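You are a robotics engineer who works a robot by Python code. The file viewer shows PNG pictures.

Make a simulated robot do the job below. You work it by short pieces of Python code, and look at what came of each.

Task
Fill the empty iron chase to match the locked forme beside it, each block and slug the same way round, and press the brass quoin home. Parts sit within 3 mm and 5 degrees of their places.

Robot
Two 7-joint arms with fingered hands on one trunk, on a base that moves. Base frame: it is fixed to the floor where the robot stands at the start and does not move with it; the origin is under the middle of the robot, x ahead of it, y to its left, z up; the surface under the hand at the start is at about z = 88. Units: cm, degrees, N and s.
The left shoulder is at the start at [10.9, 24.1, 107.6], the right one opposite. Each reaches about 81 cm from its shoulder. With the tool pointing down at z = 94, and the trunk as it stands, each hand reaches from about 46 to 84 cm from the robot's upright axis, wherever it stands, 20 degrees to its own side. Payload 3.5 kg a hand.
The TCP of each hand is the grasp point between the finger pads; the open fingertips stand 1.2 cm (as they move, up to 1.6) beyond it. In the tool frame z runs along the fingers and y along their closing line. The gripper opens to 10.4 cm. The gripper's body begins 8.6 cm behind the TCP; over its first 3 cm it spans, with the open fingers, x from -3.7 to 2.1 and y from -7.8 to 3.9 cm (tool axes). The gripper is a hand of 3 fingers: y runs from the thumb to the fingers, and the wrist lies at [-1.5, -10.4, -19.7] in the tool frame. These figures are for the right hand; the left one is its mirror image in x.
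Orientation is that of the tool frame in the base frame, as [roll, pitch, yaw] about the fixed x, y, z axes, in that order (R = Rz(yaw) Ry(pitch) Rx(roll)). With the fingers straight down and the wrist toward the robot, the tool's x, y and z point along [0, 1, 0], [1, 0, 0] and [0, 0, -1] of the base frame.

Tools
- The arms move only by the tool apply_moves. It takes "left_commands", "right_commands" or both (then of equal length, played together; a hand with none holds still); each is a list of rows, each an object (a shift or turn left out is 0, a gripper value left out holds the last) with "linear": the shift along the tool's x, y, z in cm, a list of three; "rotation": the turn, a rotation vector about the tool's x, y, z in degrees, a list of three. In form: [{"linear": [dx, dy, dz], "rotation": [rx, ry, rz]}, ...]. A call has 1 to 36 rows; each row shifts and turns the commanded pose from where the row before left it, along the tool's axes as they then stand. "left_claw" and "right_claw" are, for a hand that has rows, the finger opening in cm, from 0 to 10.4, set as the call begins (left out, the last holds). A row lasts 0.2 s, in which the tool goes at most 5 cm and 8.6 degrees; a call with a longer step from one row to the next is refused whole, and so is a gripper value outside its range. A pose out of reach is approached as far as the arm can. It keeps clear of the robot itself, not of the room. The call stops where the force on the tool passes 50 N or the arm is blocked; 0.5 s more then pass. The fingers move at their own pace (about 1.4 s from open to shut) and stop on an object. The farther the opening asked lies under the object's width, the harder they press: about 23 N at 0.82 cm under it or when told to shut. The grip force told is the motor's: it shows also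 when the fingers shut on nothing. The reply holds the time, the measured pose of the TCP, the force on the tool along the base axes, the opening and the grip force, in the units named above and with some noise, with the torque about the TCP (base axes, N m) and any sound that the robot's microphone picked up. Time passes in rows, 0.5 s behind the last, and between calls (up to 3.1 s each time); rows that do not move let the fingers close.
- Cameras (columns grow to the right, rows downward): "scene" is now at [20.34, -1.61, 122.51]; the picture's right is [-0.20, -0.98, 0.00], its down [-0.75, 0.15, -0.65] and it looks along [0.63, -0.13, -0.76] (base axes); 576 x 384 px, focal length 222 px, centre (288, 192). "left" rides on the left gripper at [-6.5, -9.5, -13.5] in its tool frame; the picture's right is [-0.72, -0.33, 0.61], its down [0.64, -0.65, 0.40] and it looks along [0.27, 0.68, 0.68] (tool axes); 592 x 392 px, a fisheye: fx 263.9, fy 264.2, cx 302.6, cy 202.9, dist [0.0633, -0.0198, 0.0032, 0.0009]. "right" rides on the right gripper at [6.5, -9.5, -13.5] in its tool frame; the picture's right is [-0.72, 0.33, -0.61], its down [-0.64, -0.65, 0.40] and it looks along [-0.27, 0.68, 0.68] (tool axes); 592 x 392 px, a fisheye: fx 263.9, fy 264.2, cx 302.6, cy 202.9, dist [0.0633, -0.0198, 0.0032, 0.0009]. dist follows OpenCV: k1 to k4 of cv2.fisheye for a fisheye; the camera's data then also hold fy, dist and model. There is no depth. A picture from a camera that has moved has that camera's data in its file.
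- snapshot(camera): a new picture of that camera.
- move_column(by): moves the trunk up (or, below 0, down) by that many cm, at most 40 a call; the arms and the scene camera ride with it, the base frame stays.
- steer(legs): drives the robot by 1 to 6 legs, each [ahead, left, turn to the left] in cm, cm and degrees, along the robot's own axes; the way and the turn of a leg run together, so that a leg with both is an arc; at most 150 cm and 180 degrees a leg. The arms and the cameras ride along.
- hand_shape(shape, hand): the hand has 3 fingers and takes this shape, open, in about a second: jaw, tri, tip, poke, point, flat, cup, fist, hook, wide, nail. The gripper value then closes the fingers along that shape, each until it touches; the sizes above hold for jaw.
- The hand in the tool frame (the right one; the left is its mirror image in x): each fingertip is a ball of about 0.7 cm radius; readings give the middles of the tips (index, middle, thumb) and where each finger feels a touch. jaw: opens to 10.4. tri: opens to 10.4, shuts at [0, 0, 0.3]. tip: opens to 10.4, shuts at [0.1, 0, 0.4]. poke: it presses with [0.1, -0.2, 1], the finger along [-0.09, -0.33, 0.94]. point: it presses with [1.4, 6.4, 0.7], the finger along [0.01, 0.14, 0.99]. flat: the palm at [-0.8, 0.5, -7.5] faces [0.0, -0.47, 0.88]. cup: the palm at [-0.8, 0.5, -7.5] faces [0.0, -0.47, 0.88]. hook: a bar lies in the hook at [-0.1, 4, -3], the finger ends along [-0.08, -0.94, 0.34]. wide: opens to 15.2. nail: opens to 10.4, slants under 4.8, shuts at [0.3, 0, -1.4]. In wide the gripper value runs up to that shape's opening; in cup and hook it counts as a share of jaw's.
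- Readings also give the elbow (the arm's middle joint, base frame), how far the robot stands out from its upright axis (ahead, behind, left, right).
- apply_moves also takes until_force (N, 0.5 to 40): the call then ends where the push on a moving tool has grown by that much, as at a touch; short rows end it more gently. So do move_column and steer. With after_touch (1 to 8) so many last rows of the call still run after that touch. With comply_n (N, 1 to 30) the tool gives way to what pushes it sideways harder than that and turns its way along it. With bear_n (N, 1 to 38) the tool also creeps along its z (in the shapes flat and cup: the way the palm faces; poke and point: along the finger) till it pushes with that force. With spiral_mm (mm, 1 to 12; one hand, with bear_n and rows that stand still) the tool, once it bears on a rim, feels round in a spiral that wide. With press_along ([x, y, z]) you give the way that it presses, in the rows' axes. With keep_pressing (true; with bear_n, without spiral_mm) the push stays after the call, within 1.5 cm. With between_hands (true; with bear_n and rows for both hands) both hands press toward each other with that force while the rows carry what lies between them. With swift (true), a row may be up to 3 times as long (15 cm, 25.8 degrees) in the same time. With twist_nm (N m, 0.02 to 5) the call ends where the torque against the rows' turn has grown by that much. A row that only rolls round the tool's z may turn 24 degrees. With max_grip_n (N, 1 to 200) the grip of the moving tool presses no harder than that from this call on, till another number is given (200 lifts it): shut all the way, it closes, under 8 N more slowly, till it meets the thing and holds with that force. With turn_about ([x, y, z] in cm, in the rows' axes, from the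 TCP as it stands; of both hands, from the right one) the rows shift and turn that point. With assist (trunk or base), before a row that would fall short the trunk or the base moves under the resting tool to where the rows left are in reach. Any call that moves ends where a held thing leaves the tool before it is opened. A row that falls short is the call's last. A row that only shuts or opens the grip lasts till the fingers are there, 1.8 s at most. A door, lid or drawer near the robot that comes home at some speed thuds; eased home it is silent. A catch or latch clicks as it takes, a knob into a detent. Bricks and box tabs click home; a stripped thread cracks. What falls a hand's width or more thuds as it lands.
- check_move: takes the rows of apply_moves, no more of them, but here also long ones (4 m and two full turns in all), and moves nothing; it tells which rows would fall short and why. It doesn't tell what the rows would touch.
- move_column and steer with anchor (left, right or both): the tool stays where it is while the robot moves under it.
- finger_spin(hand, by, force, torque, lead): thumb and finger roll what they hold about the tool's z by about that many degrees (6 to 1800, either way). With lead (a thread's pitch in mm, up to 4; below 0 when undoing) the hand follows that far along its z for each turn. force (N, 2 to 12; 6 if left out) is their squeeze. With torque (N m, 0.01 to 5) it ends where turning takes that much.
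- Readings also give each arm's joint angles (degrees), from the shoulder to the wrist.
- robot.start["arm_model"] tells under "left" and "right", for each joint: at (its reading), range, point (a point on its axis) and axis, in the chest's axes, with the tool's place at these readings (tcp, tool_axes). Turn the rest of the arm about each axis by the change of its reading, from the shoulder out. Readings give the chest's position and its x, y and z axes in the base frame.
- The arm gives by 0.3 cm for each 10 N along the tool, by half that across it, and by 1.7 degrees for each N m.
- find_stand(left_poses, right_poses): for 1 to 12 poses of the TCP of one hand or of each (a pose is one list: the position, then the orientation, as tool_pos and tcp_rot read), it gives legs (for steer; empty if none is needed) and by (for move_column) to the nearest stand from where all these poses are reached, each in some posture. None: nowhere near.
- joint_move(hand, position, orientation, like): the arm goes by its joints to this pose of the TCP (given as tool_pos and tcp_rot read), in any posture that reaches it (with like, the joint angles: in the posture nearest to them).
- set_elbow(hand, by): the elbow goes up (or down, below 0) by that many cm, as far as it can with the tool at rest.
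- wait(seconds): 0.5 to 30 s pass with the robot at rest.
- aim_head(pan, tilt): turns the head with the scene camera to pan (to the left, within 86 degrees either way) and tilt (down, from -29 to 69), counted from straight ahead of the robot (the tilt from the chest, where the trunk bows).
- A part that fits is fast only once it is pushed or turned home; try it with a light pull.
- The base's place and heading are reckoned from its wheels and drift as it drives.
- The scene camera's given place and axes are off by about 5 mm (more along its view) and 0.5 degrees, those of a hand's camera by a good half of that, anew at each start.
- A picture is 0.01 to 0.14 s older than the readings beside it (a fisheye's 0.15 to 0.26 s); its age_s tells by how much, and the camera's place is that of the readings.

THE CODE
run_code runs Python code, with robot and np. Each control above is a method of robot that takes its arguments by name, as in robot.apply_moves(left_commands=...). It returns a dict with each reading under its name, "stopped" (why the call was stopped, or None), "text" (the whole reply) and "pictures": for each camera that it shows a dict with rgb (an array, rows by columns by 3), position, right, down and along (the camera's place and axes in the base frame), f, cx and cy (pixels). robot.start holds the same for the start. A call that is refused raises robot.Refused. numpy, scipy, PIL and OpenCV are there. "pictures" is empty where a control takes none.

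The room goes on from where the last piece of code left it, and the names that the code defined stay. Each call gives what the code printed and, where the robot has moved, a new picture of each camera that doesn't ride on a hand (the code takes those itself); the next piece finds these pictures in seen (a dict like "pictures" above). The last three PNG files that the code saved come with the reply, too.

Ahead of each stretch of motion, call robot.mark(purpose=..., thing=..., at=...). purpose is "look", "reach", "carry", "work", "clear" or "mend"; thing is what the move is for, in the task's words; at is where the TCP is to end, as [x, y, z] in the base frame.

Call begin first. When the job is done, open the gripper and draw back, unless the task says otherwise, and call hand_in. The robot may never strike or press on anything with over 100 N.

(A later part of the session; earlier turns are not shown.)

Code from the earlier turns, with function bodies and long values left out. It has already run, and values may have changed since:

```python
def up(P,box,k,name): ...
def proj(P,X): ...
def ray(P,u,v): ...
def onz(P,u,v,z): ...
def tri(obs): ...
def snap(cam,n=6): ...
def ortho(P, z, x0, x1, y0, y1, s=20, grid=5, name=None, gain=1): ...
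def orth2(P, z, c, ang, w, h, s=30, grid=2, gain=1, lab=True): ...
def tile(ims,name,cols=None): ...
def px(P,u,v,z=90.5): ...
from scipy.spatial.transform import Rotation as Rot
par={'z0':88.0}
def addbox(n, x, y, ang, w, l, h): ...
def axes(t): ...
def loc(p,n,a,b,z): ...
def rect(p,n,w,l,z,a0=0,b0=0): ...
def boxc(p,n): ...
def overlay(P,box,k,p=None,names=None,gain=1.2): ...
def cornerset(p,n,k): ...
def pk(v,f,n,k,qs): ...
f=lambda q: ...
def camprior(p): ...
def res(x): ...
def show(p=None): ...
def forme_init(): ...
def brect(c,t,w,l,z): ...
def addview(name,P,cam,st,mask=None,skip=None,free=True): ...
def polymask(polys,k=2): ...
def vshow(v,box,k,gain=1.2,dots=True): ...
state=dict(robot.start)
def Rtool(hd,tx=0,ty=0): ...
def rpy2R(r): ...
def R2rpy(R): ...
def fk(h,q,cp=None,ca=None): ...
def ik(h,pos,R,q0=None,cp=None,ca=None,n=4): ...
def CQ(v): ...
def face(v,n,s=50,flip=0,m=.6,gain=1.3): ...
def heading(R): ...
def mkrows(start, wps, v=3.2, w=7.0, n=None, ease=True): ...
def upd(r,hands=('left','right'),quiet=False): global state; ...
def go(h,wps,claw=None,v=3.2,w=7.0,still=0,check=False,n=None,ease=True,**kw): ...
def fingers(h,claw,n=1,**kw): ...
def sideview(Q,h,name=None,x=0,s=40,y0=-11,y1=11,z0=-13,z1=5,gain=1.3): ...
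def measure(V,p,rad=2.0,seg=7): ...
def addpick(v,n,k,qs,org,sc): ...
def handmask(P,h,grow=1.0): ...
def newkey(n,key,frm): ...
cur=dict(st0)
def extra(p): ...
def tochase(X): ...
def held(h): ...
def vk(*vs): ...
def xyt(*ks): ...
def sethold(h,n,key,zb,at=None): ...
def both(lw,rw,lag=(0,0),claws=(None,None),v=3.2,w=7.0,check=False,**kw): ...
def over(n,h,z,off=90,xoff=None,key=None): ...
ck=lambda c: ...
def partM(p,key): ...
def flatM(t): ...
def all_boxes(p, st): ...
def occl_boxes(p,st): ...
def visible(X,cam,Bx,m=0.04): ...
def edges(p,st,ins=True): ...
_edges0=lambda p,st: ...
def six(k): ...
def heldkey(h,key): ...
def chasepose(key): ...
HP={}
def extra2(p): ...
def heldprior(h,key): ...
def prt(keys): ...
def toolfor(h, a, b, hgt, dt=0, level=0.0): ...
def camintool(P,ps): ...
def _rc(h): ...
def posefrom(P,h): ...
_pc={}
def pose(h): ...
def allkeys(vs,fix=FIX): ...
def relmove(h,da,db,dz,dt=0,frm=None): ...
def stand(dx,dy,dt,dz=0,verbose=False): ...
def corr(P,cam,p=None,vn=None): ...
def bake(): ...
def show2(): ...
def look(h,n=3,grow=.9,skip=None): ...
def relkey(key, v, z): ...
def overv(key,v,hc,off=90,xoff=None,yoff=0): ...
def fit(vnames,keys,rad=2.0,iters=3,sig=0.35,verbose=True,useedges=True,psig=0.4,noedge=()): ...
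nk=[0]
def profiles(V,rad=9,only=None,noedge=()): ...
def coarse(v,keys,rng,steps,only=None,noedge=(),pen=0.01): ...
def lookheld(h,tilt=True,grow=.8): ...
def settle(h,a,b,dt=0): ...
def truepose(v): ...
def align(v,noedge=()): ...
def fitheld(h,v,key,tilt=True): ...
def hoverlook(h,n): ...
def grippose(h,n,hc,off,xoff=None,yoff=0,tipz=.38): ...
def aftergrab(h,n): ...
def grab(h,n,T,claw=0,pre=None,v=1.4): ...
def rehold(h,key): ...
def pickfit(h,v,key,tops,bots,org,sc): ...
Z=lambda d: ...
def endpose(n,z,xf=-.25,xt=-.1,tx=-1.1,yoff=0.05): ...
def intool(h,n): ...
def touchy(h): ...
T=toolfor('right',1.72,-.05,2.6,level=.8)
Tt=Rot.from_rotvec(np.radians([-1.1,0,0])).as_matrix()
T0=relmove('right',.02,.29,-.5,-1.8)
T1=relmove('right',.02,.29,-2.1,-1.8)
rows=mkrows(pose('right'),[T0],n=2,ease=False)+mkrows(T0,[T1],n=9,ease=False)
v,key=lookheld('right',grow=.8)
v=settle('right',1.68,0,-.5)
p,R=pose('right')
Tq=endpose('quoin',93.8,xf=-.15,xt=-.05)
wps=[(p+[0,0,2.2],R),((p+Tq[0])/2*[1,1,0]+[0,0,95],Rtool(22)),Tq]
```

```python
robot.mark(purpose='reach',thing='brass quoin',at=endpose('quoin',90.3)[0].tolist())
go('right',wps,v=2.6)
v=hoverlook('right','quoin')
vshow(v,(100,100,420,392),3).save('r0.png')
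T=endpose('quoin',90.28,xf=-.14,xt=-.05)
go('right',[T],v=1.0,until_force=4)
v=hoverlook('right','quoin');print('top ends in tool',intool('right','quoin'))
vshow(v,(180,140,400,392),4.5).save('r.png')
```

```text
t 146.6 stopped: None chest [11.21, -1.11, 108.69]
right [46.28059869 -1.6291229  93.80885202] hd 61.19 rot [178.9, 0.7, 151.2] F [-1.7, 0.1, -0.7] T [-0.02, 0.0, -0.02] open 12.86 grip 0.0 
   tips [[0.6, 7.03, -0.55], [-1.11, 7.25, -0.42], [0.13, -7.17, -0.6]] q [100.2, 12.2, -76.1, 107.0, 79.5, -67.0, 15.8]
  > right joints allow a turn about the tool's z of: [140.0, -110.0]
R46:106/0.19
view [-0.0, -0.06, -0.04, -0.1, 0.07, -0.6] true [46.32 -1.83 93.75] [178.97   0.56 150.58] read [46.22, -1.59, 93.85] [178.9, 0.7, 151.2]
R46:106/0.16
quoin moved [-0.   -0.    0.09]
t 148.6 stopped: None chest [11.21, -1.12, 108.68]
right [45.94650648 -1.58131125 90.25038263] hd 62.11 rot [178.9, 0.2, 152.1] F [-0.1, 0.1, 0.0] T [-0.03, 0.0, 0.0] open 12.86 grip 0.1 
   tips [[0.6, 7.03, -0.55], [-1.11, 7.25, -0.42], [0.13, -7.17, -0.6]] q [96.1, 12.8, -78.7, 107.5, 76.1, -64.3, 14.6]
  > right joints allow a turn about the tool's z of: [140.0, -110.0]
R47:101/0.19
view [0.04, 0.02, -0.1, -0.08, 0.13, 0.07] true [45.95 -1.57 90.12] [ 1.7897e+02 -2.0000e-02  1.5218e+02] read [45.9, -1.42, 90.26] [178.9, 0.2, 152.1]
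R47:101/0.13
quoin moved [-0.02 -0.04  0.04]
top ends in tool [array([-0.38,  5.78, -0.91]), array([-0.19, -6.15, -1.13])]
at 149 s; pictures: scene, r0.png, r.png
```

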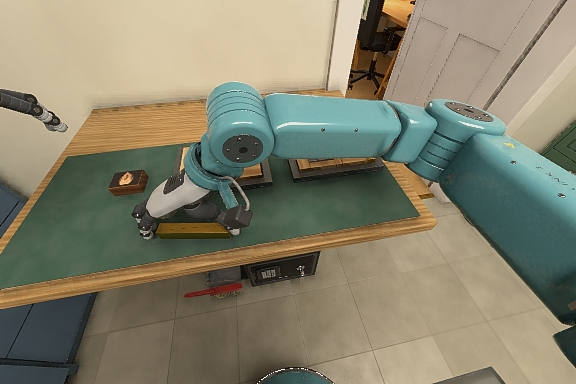

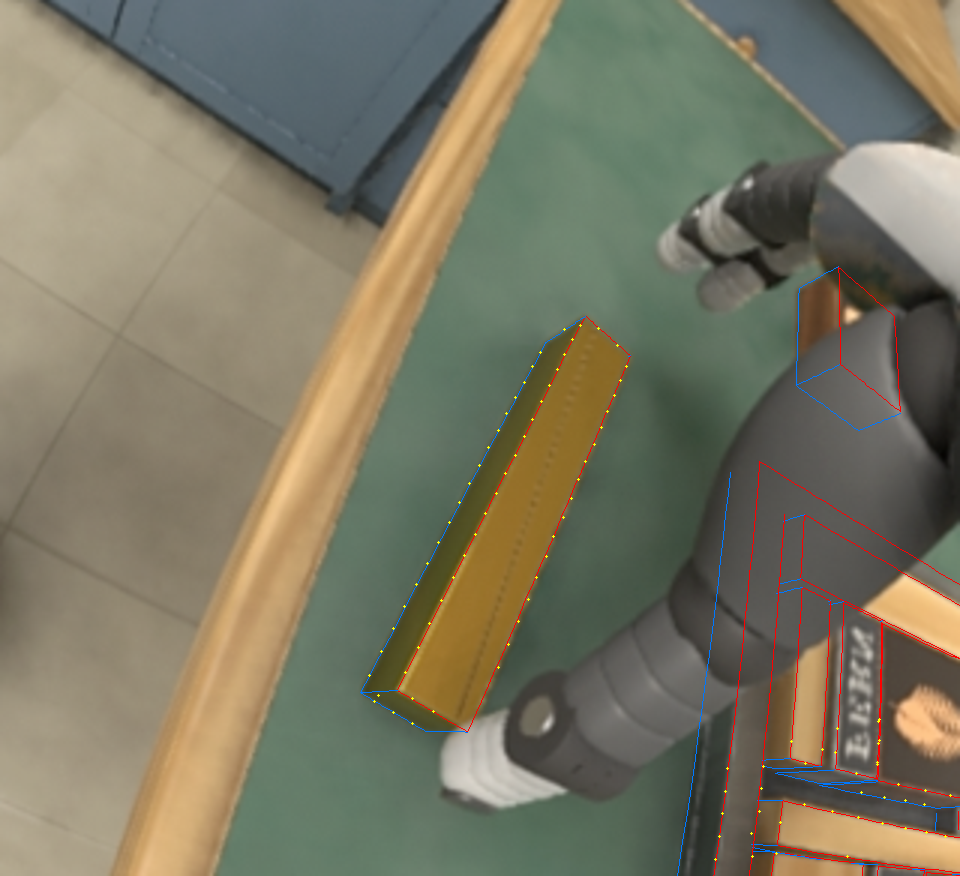

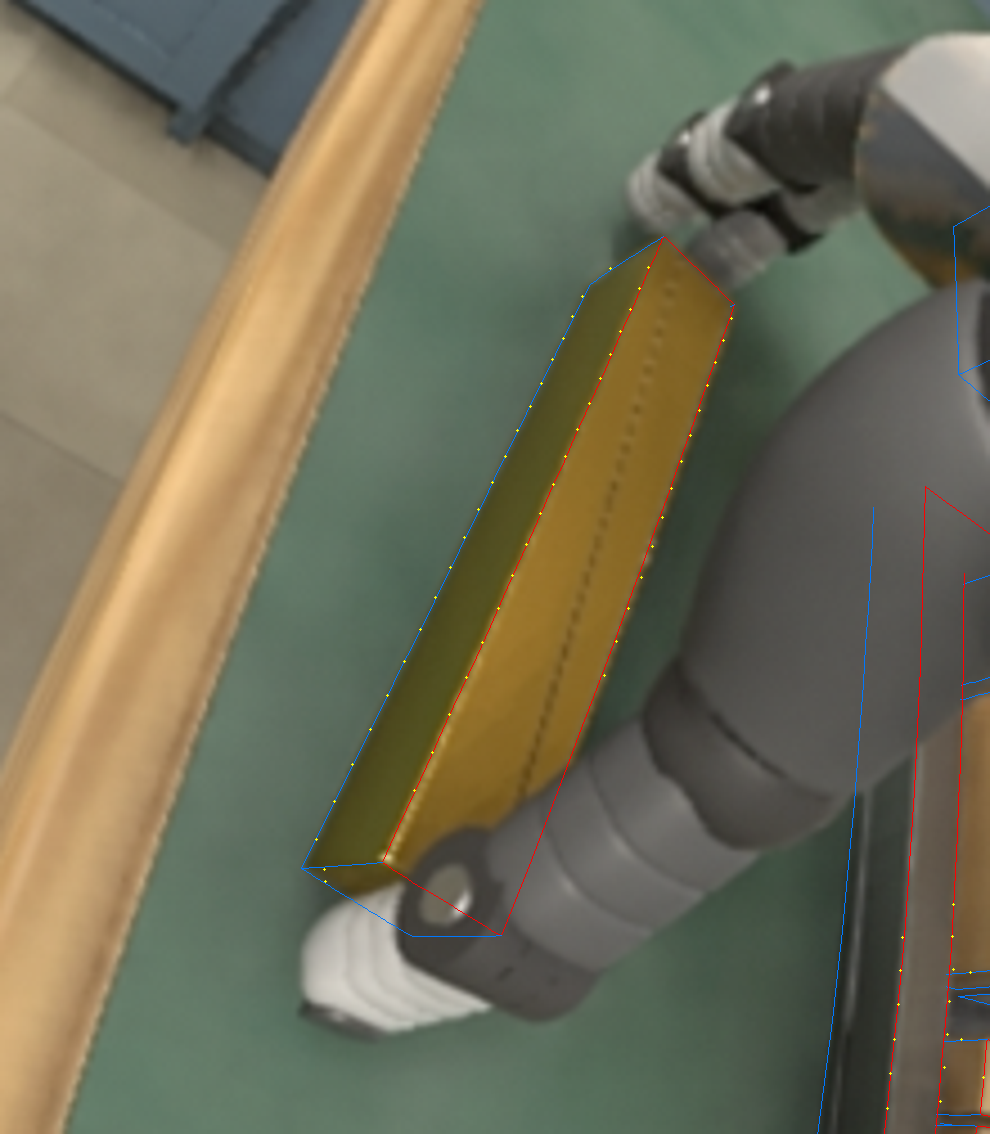

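```python
T=endpose('quoin',90.3,xf=-.14,xt=-.03)
go('right',[T],n=2,ease=False)
v=hoverlook('right','quoin');e=intool('right','quoin');print('top ends in tool',e)
if -.25<e[0][0]<-.03:
    fingers('right',10.7,n=3,max_grip_n=200)
    v=aftergrab('right','quoin');print('top ends in tool',intool('right','quoin'))
vshow(v,(180,140,400,392),4.5).save('r.png')
```

```text
t 149.6 stopped: None chest [11.21, -1.12, 108.68]
right [46.04578813 -1.81173074 90.40834674] hd 62.18 rot [178.9, 0.2, 152.1] F [0.9, 0.4, -0.2] T [-0.03, 0.0, 0.0] open 12.86 grip 0.1 
   tips [[0.6, 7.03, -0.55], [-1.11, 7.25, -0.42], [0.13, -7.17, -0.6]] q [96.2, 13.2, -78.4, 107.5, 76.6, -64.5, 14.1]
  > right joints allow a turn about the tool's z of: [140.0, -120.0]
R48:102/0.20
view [-0.03, 0.05, -0.1, -0.03, 0.13, 0.08] true [45.98 -1.76 90.28] [ 1.7898e+02 -9.0000e-02  1.5227e+02] read [46.03, -1.61, 90.46] [178.9, 0.2, 152.1]
R48:102/0.13
quoin moved [-0.01 -0.01  0.08]
top ends in tool [array([-0.27,  5.92, -0.75]), array([-0.08, -6.02, -0.97])]
at 150 s; pictures: scene, r.png
```

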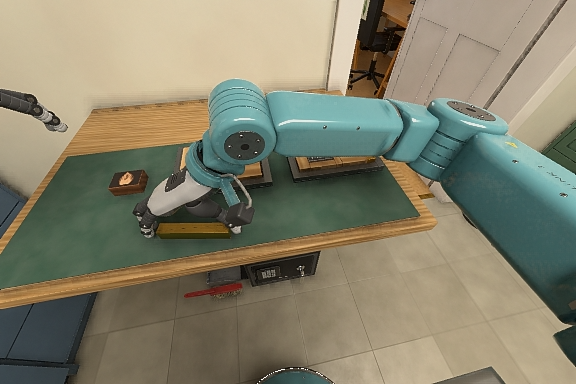

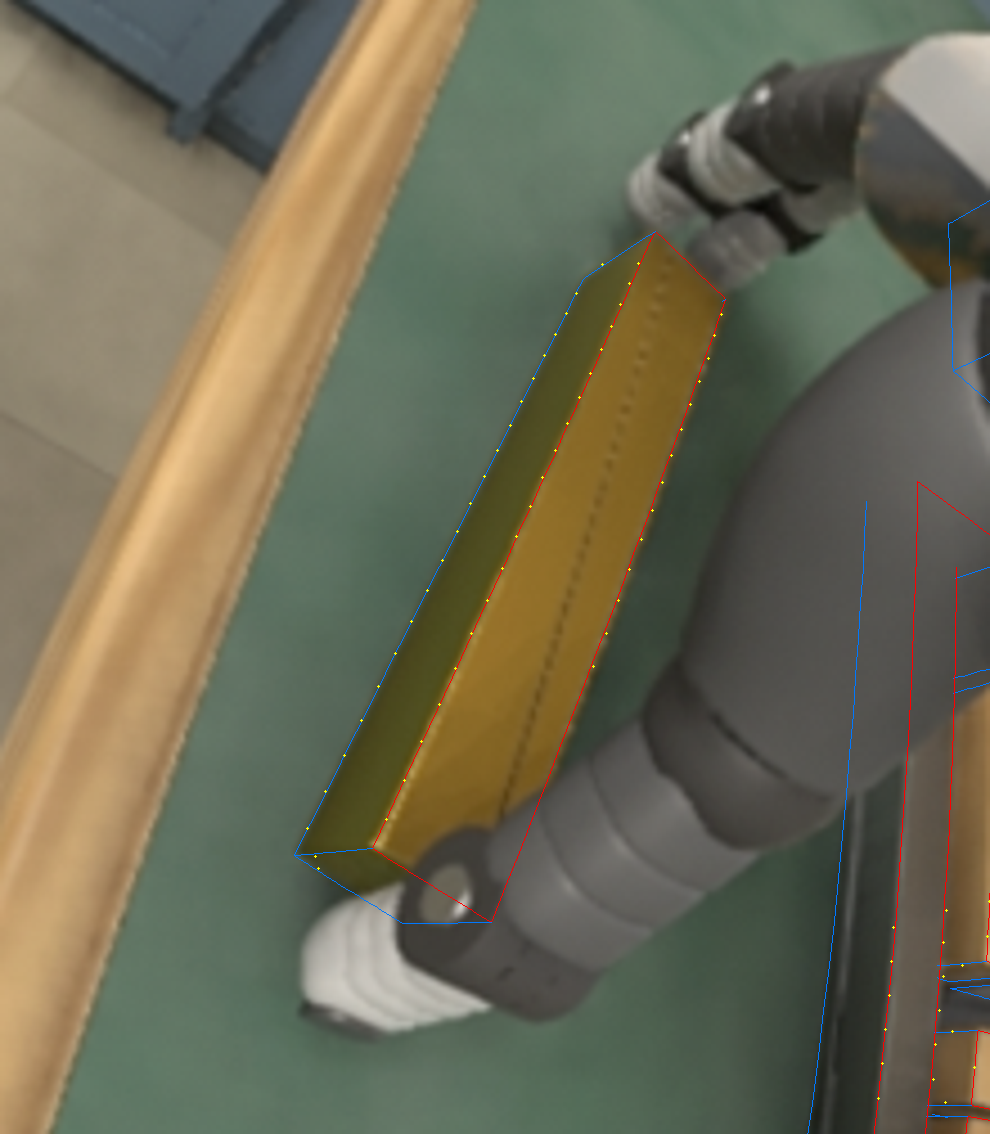

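```python
upd(robot.apply_moves(right_commands=[dict(linear=[-.11,0,0],rotation=[0,0,0])]),('right',))
fingers('right',10.7,n=3,max_grip_n=200)
v=aftergrab('right','quoin');print('top ends in tool',intool('right','quoin'))
vshow(v,(180,140,400,392),4.5).save('r.png')
```

```text
t 150.1 stopped: None chest [11.21, -1.12, 108.68]
right [46.19870855 -1.93629561 90.51643939] hd 62.13 rot [178.9, 0.2, 152.1] F [0.6, 0.0, -0.2] T [-0.01, -0.01, 0.04] open 12.86 grip 0.1 
   tips [[0.6, 7.03, -0.55], [-1.11, 7.25, -0.42], [0.13, -7.17, -0.6]] q [96.2, 13.2, -78.4, 107.4, 76.7, -64.5, 13.9]
  > right joints allow a turn about the tool's z of: [140.0, -120.0]
t 151.4 stopped: None chest [11.17, -1.14, 108.69]
right [46.16295283 -1.94327126 90.43553576] hd 62.12 rot [178.7, 0.1, 152.1] F [-0.8, -1.3, 2.4] T [0.09, -0.03, 0.04] open 11.58 grip 23.2 
   tips [[0.58, 6.47, -0.06], [-1.11, 6.44, 0.22], [0.08, -6.41, -0.2]] q [96.1, 13.3, -78.3, 107.4, 76.7, -64.3, 13.9]
  > left_mean force: [0.03, 0.47, -0.23]
  > right_mean force: [0.14, 0.24, 1.02]
  > right_touch: [[0.59, 6.0, -0.56], [-1.15, 6.01, 0.04], [0.15, -5.87, -0.67]]
  > right joints allow a turn about the tool's z of: [140.0, -120.0]
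R49:102/0.29
view [-0.02, 0.02, -0.01, 0.01, 0.08, 0.21] true [46.1  -1.88 90.41] [ 1.7861e+02 -3.0000e-02  1.5232e+02] read [46.23, -1.73, 90.44] [178.7, 0.1, 152.1]
R49:104/0.15
quoin_29.x=46.05(0.02) quoin_29.y=-1.92(0.04) quoin_29.t=61.03(0.15)
part bottom middle in tool [ 0.03 -0.09  1.32] turn -1.29
touch y 0.06999999999999984
top ends in tool [array([-0.11,  5.93, -0.59]), array([ 0.16, -6.01, -0.88])]
at 151 s; pictures: scene, r.png
```

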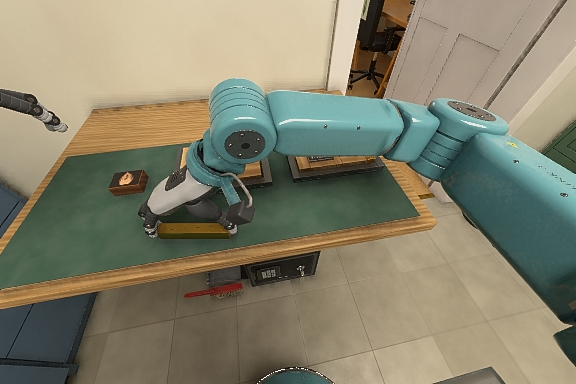

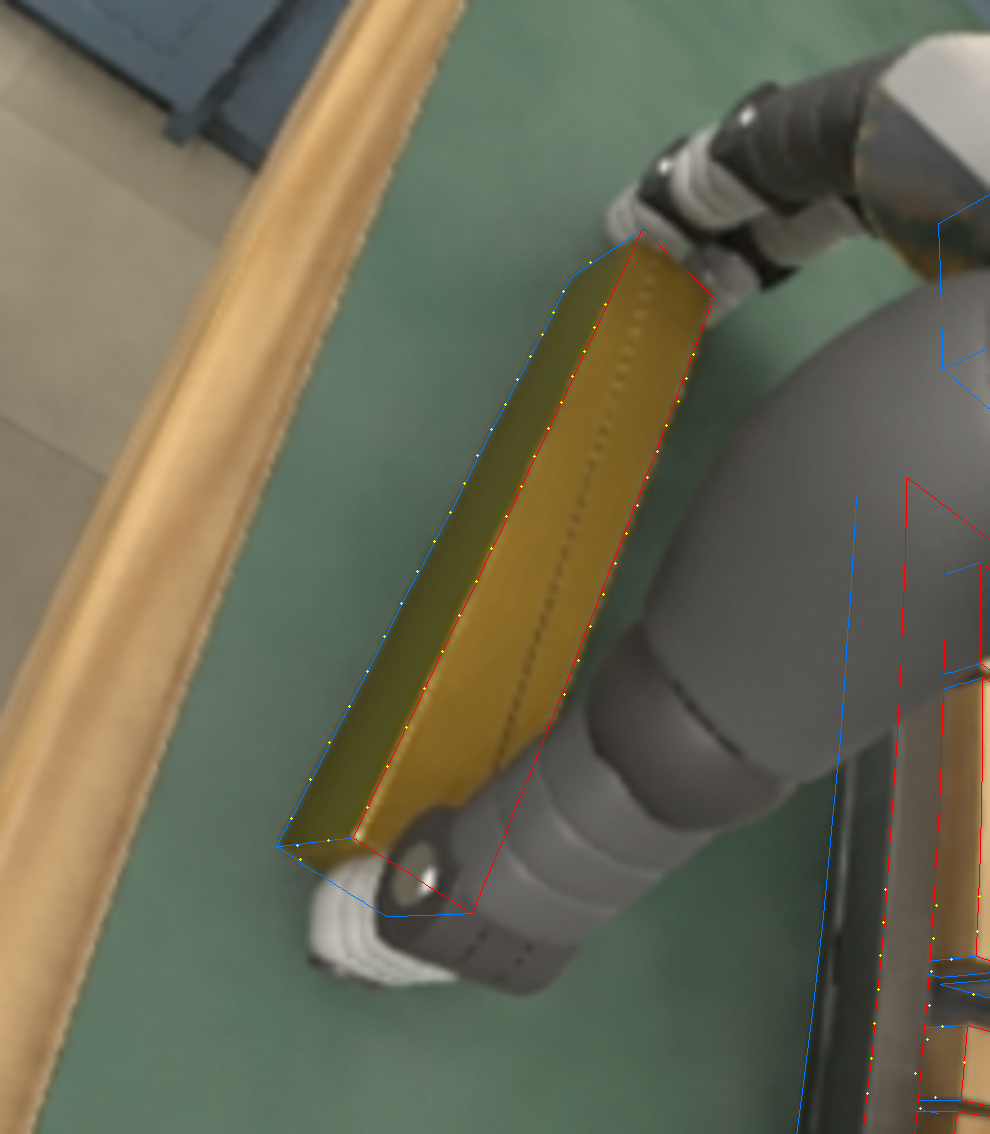

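```python
p,R=pose('right')
robot.mark(purpose='carry',thing='brass quoin',at=loc(par,'ch',9.6,0,92.3).tolist())
go('right',[(p+[0,0,1.0],R)],n=3,still=2)
if not state['stopped']:
    v,key=lookheld('right',grow=.8);rehold('right',key)
    vshow(v,(180,140,400,392),4.5).save('r.png')
```

```text
t 152.6 stopped: None chest [11.22, -1.12, 108.68]
right [46.20149429 -1.91744447 91.45457039] hd 62.15 rot [179.0, 0.1, 152.1] F [0.3, 0.0, -1.5] T [-0.01, 0.0, 0.03] open 11.38 grip 20.5 
   tips [[0.58, 6.47, -0.06], [-1.11, 6.44, 0.22], [-0.01, -6.49, -0.12]] q [97.2, 13.0, -77.5, 107.1, 77.9, -65.4, 13.9]
  > left_mean force: [0.27, -0.12, -0.12]
  > right_mean force: [-0.01, -0.46, -1.74]
  > right_touch: [[0.71, 5.97, -0.49], [-1.09, 5.93, 0.17], [0.01, -6.02, -0.83]]
  > right joints allow a turn about the tool's z of: [140.0, -120.0]
R50:62/0.22
view [-0.05, -0.0, -0.03, -0.03, 0.14, 0.04] true [46.11 -1.92 91.4 ] [ 1.7894e+02 -1.0000e-01  1.5219e+02] read [46.27, -1.74, 91.41] [179.0, 0.1, 152.1]
by hand pose (array([ -4.45, -16.14]), 'turn 79.24', 'dz 0.60 ra -0.3 rb 0.1')
R50:105/0.19
R50:105/0.20
by picture (array([ -4.48, -16.19]), 'turn 79.20', 'dz 0.68 ra -0.5 rb -1.3') [0.05, 0.04, 0.51, 0.07, 1.17, 0.61]
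in tool [ 0.08 -0.06  1.24] up [ 0.024  0.028 -0.999] turn -1.34
at 153 s; pictures: scene, r.png
```

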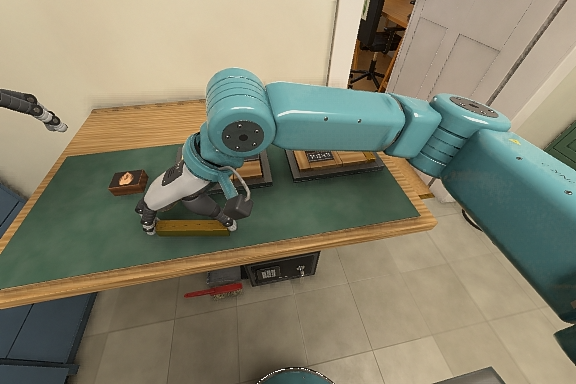

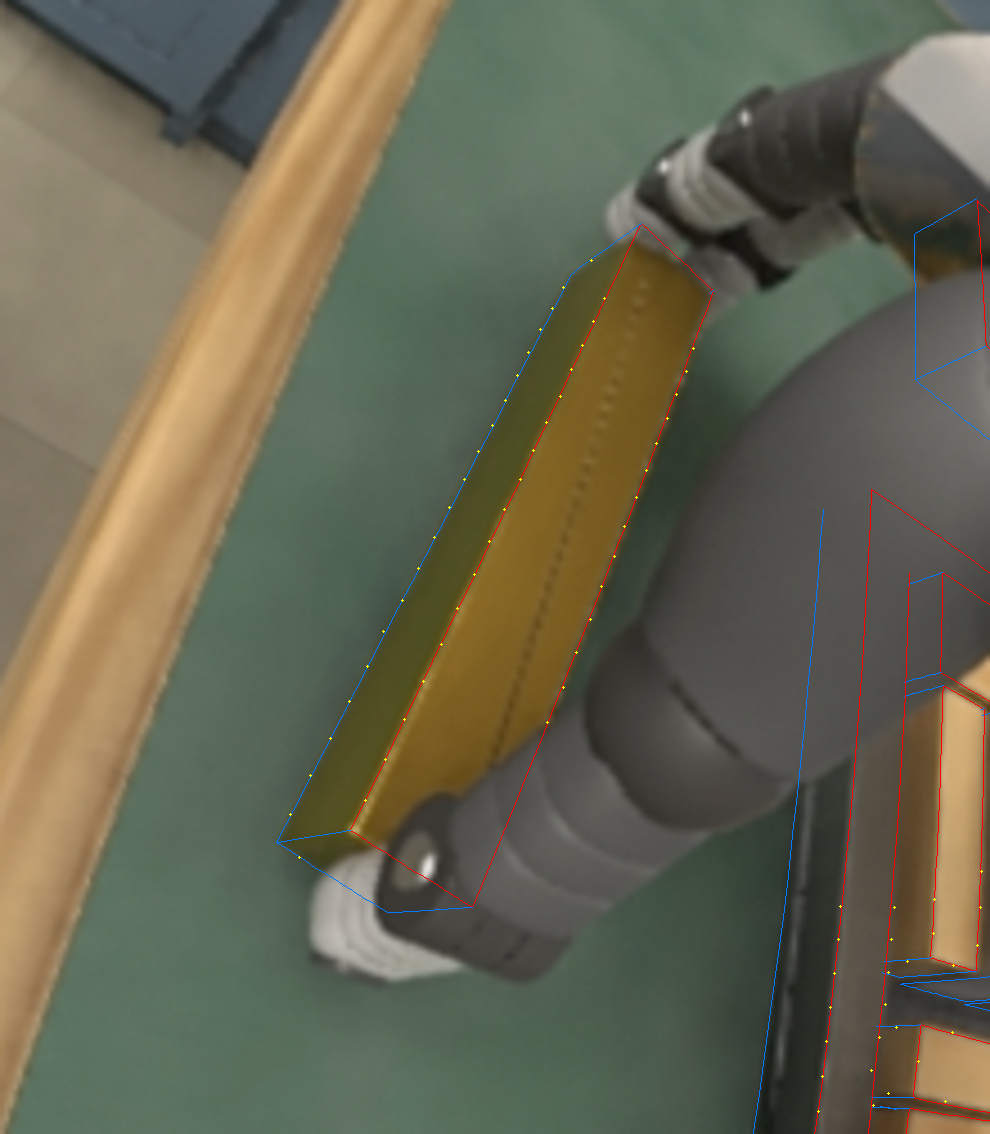

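```python
p,R=pose('right');T=toolfor('right',9.65,0,1.55,level=.7);print(T[0],R2rpy(T[1]))
robot.mark(purpose='carry',thing='brass quoin',at=T[0].tolist())
wps=[(p+[0,-1.2,1.8],Rtool(58)@Tt),(np.array([48.5,-12.5,93.9]),Rtool(22)@Tt),(T[0]*[1,1,0]+[-1.6,.2,93.8],Rtool(-13)@Tt),(T[0]+[0,0,.7],T[1]),T]
go('right',wps,check=True)
go('right',wps,v=2.0,w=5.0)
if not state['stopped']:
    v,key=lookheld('right',grow=.8)
    vshow(v,(130,110,420,392),4).save('r.png')
```

```text
[ 56.95007267 -20.53107046  92.26612486] [178.88137477  -0.98099979  72.98220834]
14 every row is in reach
right fingertips at the last pose, as now bent (base frame): [[63.4, -21.7, 92.6], [62.8, -23.3, 92.2], [50.8, -18.5, 92.3]]
t 156.9 stopped: None chest [11.21, -1.14, 108.69]
right [ 56.97277495 -20.53689131  92.19190263] hd -17.17 rot [178.9, -1.0, 72.9] F [-0.4, -0.1, -1.0] T [0.01, -0.03, 0.03] open 11.46 grip 20.0 
   tips [[0.58, 6.47, -0.06], [-1.1, 6.36, 0.16], [-0.01, -6.49, -0.12]] q [101.8, 22.0, -80.6, 101.7, 52.5, -89.3, 76.2]
  > right_touch: [[0.61, 6.0, -0.5], [-1.12, 6.04, 0.1], [0.05, -5.89, -0.75]]
  > right joints allow a turn about the tool's z of: [110.0, -140.0]
R51:472/0.21
view [0.06, -0.08, 0.06, 0.23, 0.35, 0.11] true [ 56.97 -20.54  92.16] [179.14  -1.12  72.95] read [56.91, -20.46, 92.2] [178.9, -1.0, 72.9]
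by hand pose (array([9.65, 0.01]), 'turn -0.03', 'dz 1.45 ra -0.7 rb -0.3')
R51:471/0.20
R51:463/0.20
by picture (array([9.73, 0.14]), 'turn 0.59', 'dz 1.47 ra 0.7 rb -2.6') [0.08, 0.05, 0.54, 0.07, 1.21, 0.7]
at 157 s; pictures: scene, r.png
```

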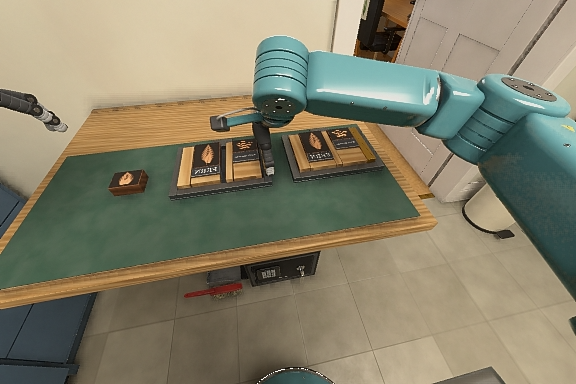

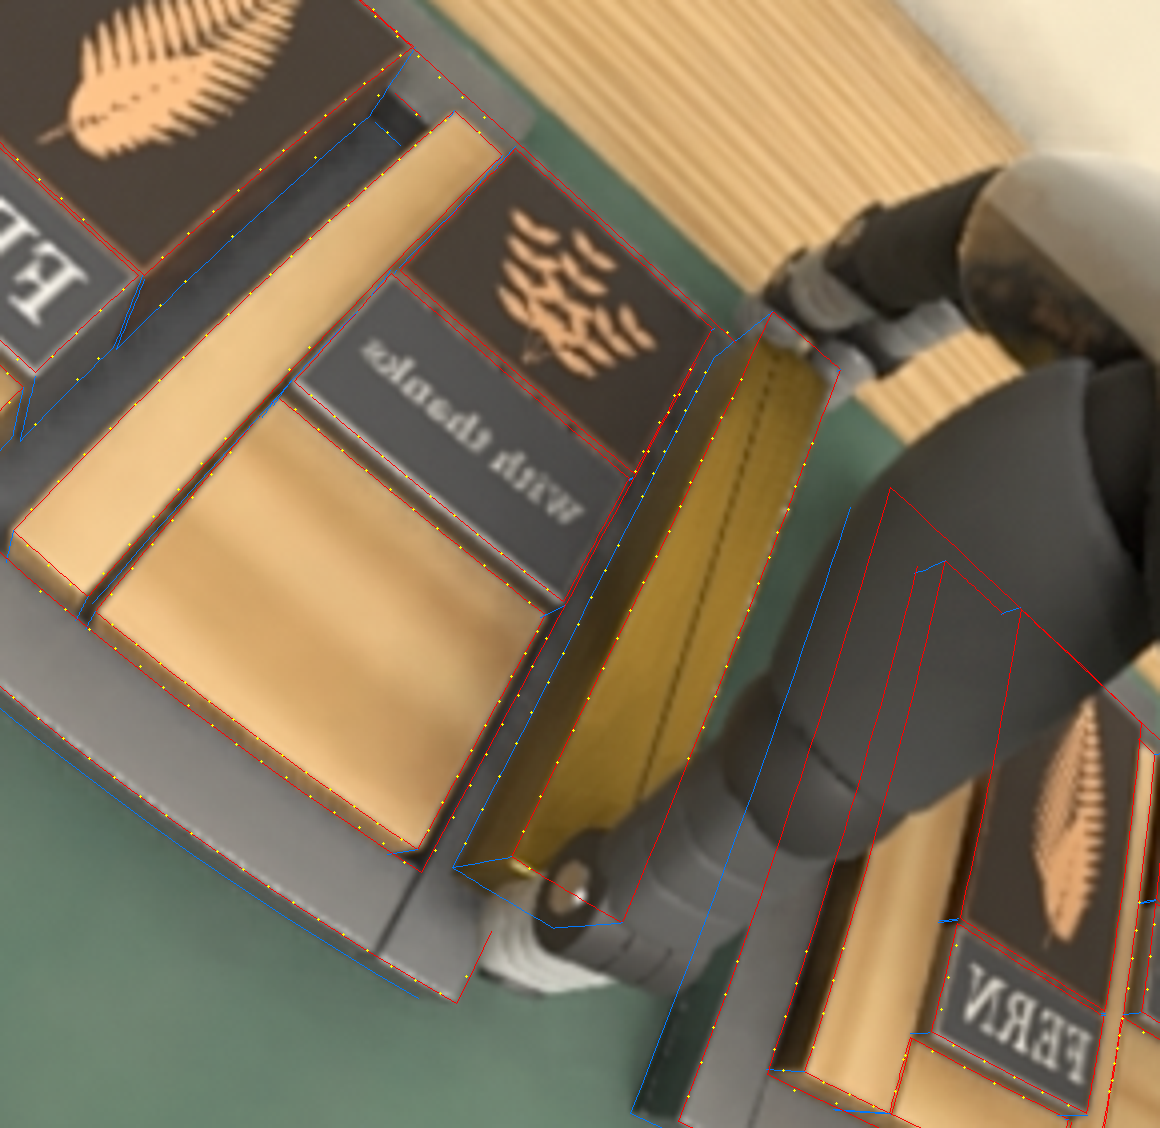

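```python
rehold('right',key)
T0=relmove('right',-.45,-.05,-.2,-.3);T1=relmove('right',-2.1,-.05,-.2,-.3);T2=relmove('right',-2.7,-.05,-.2,-.3)
robot.mark(purpose='work',thing='brass quoin',at=T2[0].tolist())
rows=mkrows(pose('right'),[T0],n=2,ease=False)+mkrows(T0,[T1],n=7,ease=False)+mkrows(T1,[T2],n=5,ease=False)
upd(robot.apply_moves(right_commands=rows,until_force=4.5),('right',))
def setch(n,a,b,dt=0):
    nk[0]+=1;key='%s_%d'%(n,nk[0]);X=loc(par,'ch',a,b,0);par.update({key+'.x':float(X[0]),key+'.y':float(X[1]),key+'.t':par['ch.t']+dt});cur[n]=(key,'ch')
print(held('right'))
Rr=snap('right',3);up(Rr,(100,90,420,392),4,'r.png')
```

```text
in tool [-0.    0.07  1.21] up [ 0.066  0.003 -0.998] turn -0.67
t 160.1 stopped: None chest [11.2, -1.17, 108.38]
right [ 57.88006833 -17.96306906  92.14761489] hd -17.78 rot [178.9, -0.9, 72.5] F [0.1, -1.5, -2.6] T [0.0, 0.01, -0.03] open 11.47 grip 22.1 
   tips [[0.58, 6.47, -0.06], [-1.1, 6.36, 0.16], [-0.01, -6.49, -0.12]] q [103.1, 17.2, -81.7, 98.3, 52.6, -89.9, 78.3]
  > right_touch: [[0.66, 5.97, -0.48], [-1.1, 5.97, 0.12], [-0.04, -5.97, -0.75]]
  > right joints allow a turn about the tool's z of: [100.0, -130.0]
(array([7.  , 0.21, 1.46]), np.float64(-0.11))
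at 160 s; pictures: scene, r.png
```

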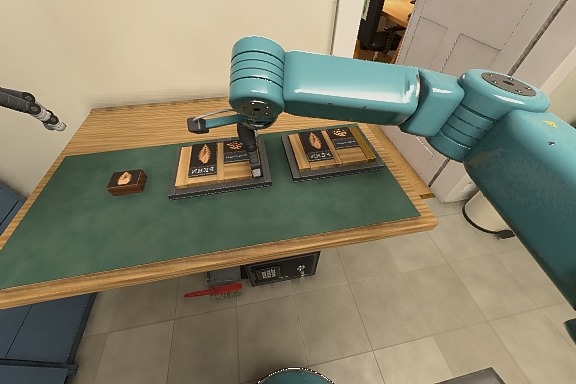

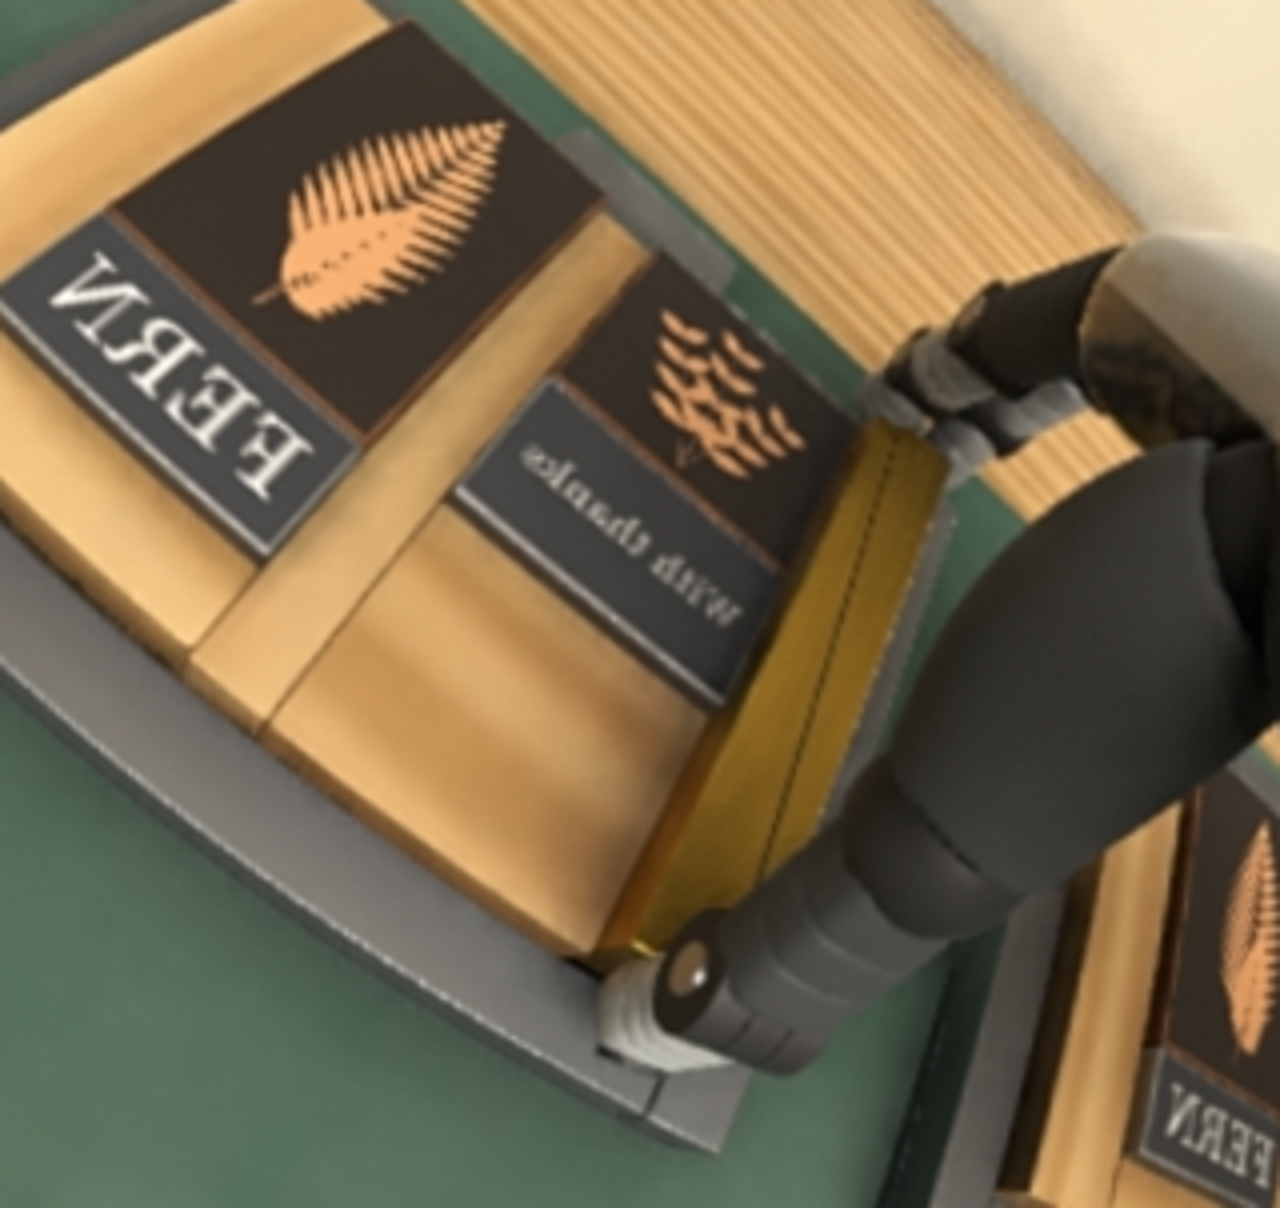

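```python
for n,a,b in(('A',-7.35,0),('fern',-3.4,2.05),('slugF',-3.4,-3.1),('sw',-3.4,-5.08),('reg',.05,0),('ww',3.5,-3.83),('slugT',3.5,-.1),('cone',3.5,3.67)): setch(n,a,b)
INCH=['A','fern','slugF','sw','reg','ww','slugT','cone']
nk[0]+=1;key='quoin_%d'%nk[0];heldkey('right',key);HP.clear();v=look('right',n=4,grow=.8)
align(v,tuple(INCH)+('quoin',))
ks=xyt(*[cur[n][0] for n in INCH])
fit([v],ks,rad=2.5,iters=2,noedge=('quoin',));fit([v],ks+vk(v),rad=1.3,iters=2,noedge=('quoin',))
for n in INCH: print(n,chasepose(cur[n][0])[:2])
_pc[('right',state['time'])]=truepose(v);heldkey('right',key);heldprior('right',key);print('by hand',chasepose(key))
fit([v],six(key),rad=2.5,iters=2);fit([v],six(key),rad=1.3,iters=1);print('by picture',chasepose(key))
vshow(v,(100,90,420,392),4).save('r.png')
```

```text
R52:380/0.30
view [-0.16, -0.17, -0.09, 0.06, 0.06, 0.26] true [ 57.75 -18.08  92.04] [178.79  -1.01  72.51] read [57.94, -17.99, 92.12] [178.9, -0.9, 72.5]
R52:401/0.13
R52:414/0.14
A (array([-7.4 , -0.02]), 'turn -0.02')
fern (array([-3.49,  2.08]), 'turn 0.03')
slugF (array([-3.47, -3.11]), 'turn 0.04')
sw (array([-3.43, -5.07]), 'turn -0.07')
reg (array([0.03, 0.02]), 'turn -0.34')
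ww (array([ 3.42, -3.75]), 'turn -0.33')
slugT (array([ 3.51, -0.05]), 'turn -0.12')
cone (array([3.5 , 3.67]), 'turn 0.00')
by hand (array([7.14, 0.12]), 'turn 0.14', 'dz 1.34 ra 1.0 rb -2.8')
R52:417/0.13
R52:428/0.17
by picture (array([7.27, 0.  ]), 'turn -0.60', 'dz 1.32 ra -0.6 rb -5.4')
at 160 s; pictures: r.png
```

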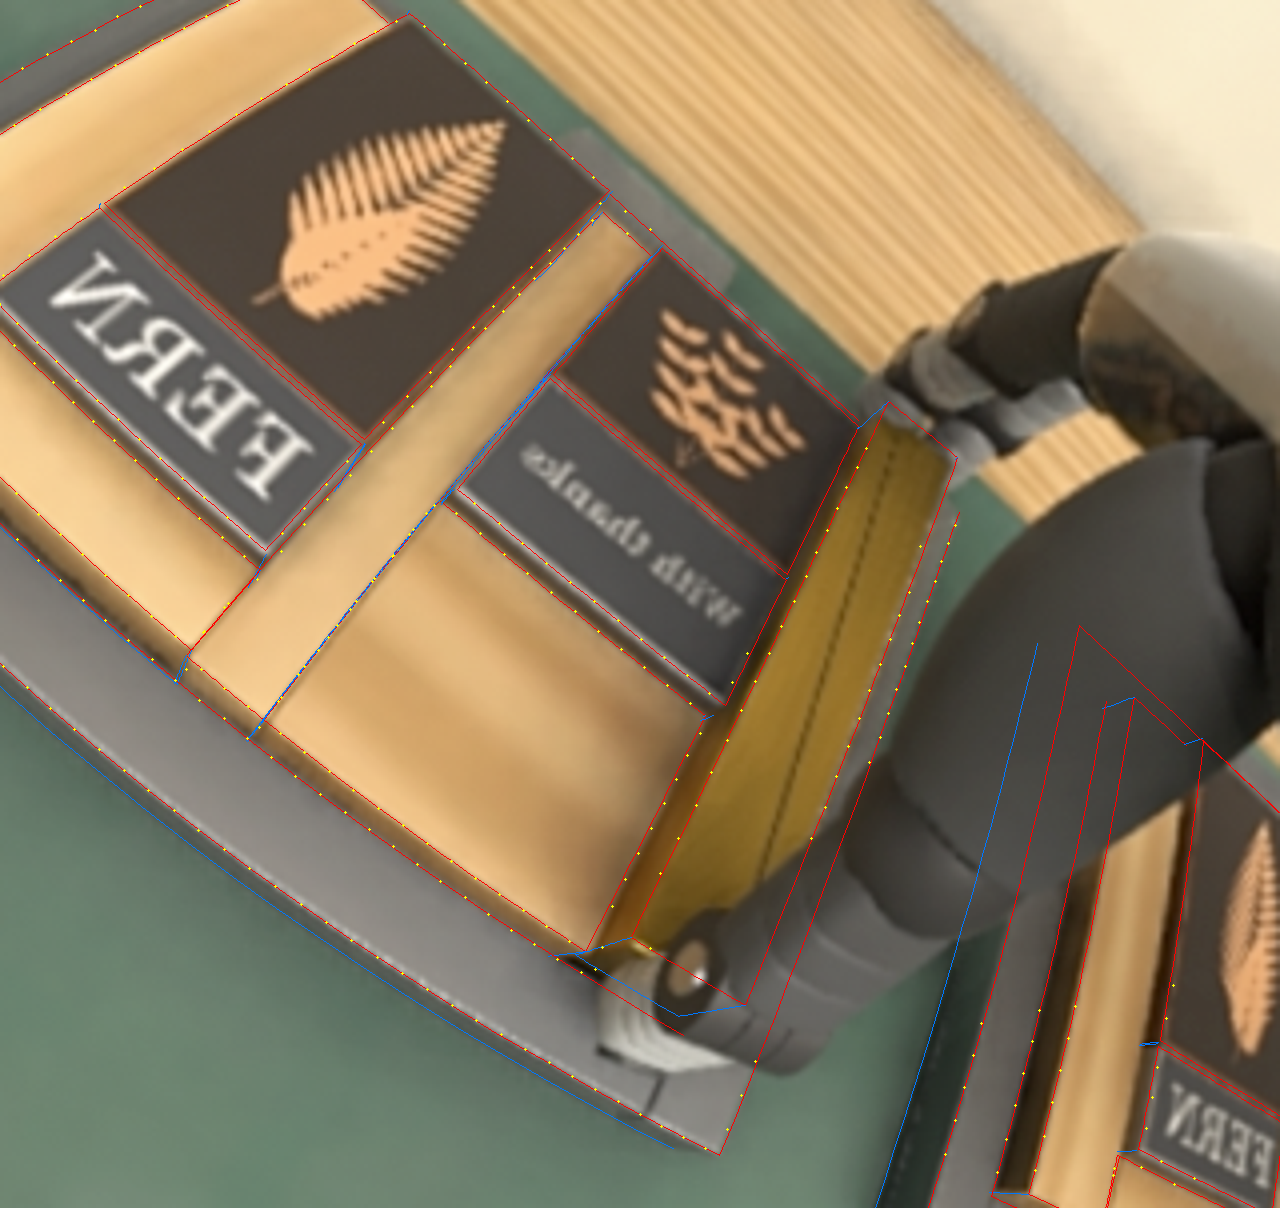

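```python
par[key+'.rb']=-4.2;par[key+'.ra']=0.;X=loc(par,'ch',7.23,0.05,0);par[key+'.x'],par[key+'.y']=float(X[0]),float(X[1]);par[key+'.t']=par['ch.t']-.3
rehold('right',key)
T0=toolfor('right',7.46,-.01,1.25,level=1);T1=toolfor('right',7.46,-.01,0.35,level=1);print(R2rpy(T0[1]))
robot.mark(purpose='carry',thing='brass quoin',at=T1[0].tolist())
rows=mkrows(pose('right'),[T0],n=3,ease=False)+mkrows(T0,[T1],n=6,ease=False)
upd(robot.apply_moves(right_commands=rows,until_force=4),('right',))
v,key=lookheld('right',grow=.8)
vshow(v,(130,110,420,392),4).save('r.png')
```

```text
in tool [-0.09 -0.01  1.23] up [ 0.09   0.022 -0.996] turn -1.12
[178.73203747  -5.17794531  72.80224531]
t 162.7 stopped: stopped in row 9 (right hand): the force on the tool changed by as much as was asked; the commanded pose now lies on the row's line, as far along as the tool got chest [11.2, -1.15, 108.38]
right [ 57.72044164 -18.19129343  91.51671831] hd -17.30 rot [178.5, -5.1, 72.7] F [0.3, 0.0, -0.6] T [-0.05, -0.1, -0.04] open 11.47 grip 21.1 
   tips [[0.58, 6.47, -0.06], [-1.09, 6.4, 0.13], [0.04, -6.33, -0.1]] q [100.6, 20.4, -80.3, 101.2, 51.5, -86.6, 79.5]
  > right_touch: [[0.63, 6.17, -0.5], [-1.02, 6.08, 0.23], [0.02, -5.91, -0.73]]
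  > right joints allow a turn about the tool's z of: [110.0, -140.0]
  > stopped in row 9 (right hand): the force on the tool changed by as much as was asked; the commanded pose now lies on the row's line, as far along as the tool got
R53:448/0.20
view [-0.12, -0.11, -0.11, 0.02, 0.09, 0.06] true [ 57.58 -18.29  91.39] [178.68  -5.26  72.88] read [57.69, -18.1, 91.49] [178.5, -5.1, 72.7]
by hand pose (array([ 7.39, -0.04]), 'turn 0.07', 'dz 0.68 ra 0.1 rb 0.1')
R53:448/0.18
R53:441/0.17
by picture (array([7.33, 0.08]), 'turn 0.40', 'dz 0.70 ra 1.0 rb 0.8') [0.08, 0.09, 1.08, 0.1, 2.72, 1.58]
at 163 s; pictures: scene, r.png
```

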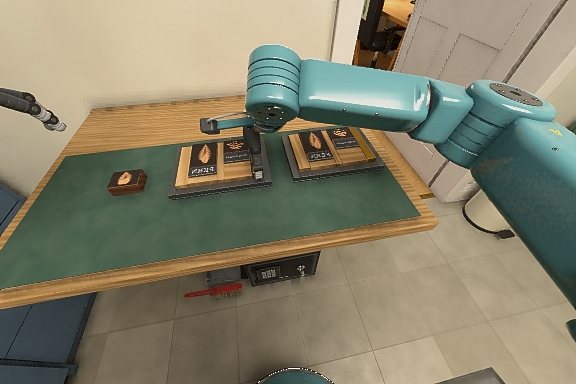

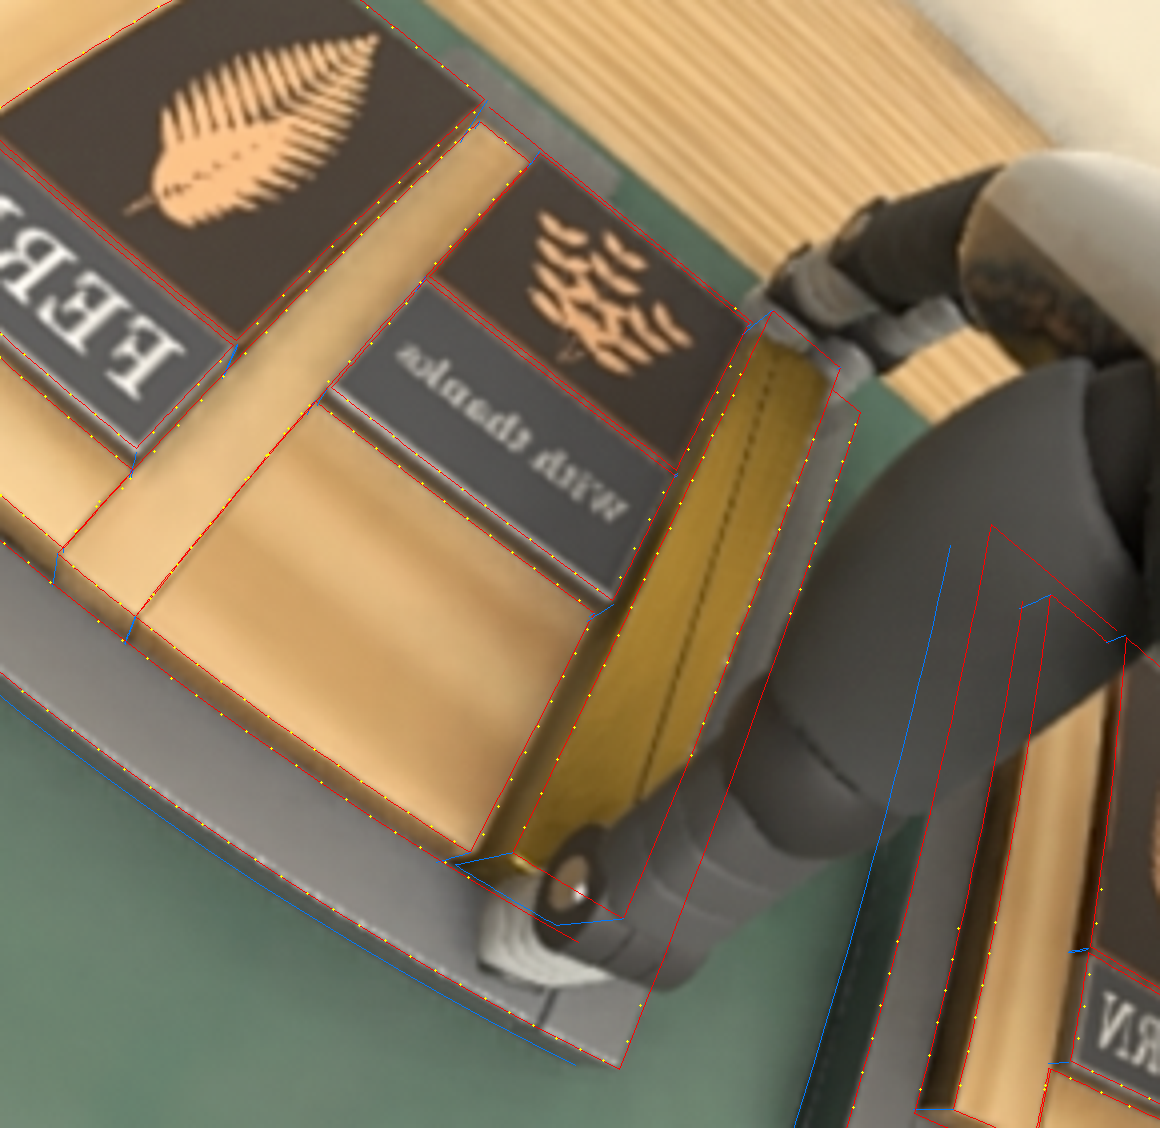

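```python
p,R=pose('right')
robot.mark(purpose='clear',thing='brass quoin',at=(p+[0,0,3.5]).tolist())
fingers('right',12.9)
HP.clear();setch('quoin',7.4,0);key=cur['quoin'][0];par.update({key+'.dz':0.3,key+'.ra':0.,key+'.rb':0.})
v=look('right',n=4,grow=.85);align(v,('quoin',))
coarse(v,[key+'.x',key+'.y',key+'.dz'],np.array([.2,.2,.5]),[9,9,21],only='quoin')
fit([v],six(key),rad=1.8,iters=2);print(chasepose(key));prt(six(key))
vshow(v,(130,110,420,392),4).save('r.png')
Lq=snap('left',4);Sq=snap('scene',4);up(Lq,(330,30,530,200),6,'l.png');up(Sq,(160,115,400,210),6,'s.png')
```

```text
t 163.8 stopped: None chest [11.2, -1.14, 108.38]
right [ 57.64669039 -18.1415398   91.42059305] hd -17.32 rot [178.9, -5.2, 73.0] F [0.3, 0.7, -0.1] T [0.0, 0.01, 0.0] open 12.91 grip 0.1 
   tips [[0.55, 7.11, -0.45], [-1.06, 7.22, -0.39], [-0.09, -7.16, -0.47]] q [100.5, 20.4, -80.2, 101.1, 51.6, -86.6, 79.4]
  > left_mean force: [-0.08, -0.06, 0.02]
  > right_mean force: [-0.1, 0.23, -0.64]
  > right joints allow a turn about the tool's z of: [110.0, -140.0]
R54:449/0.21
view [-0.07, -0.15, -0.05, -0.0, 0.07, 0.14] true [ 57.58 -18.27  91.36] [178.82  -5.33  72.93] read [57.69, -18.08, 91.44] [178.9, -5.2, 73.0]
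R54:448/0.20
(array([ 7.41, -0.  ]), 'turn 0.69', 'dz 0.35 ra 1.6 rb -0.1')
quoin_42.x=57.64(0.16) quoin_42.y=-18.30(0.54) quoin_42.t=-17.65(0.85) quoin_42.dz=0.35(0.64) quoin_42.ra=1.62(2.21) quoin_42.rb=-0.08(6.65)
at 164 s; pictures: scene, r.png, l.png, s.png
```

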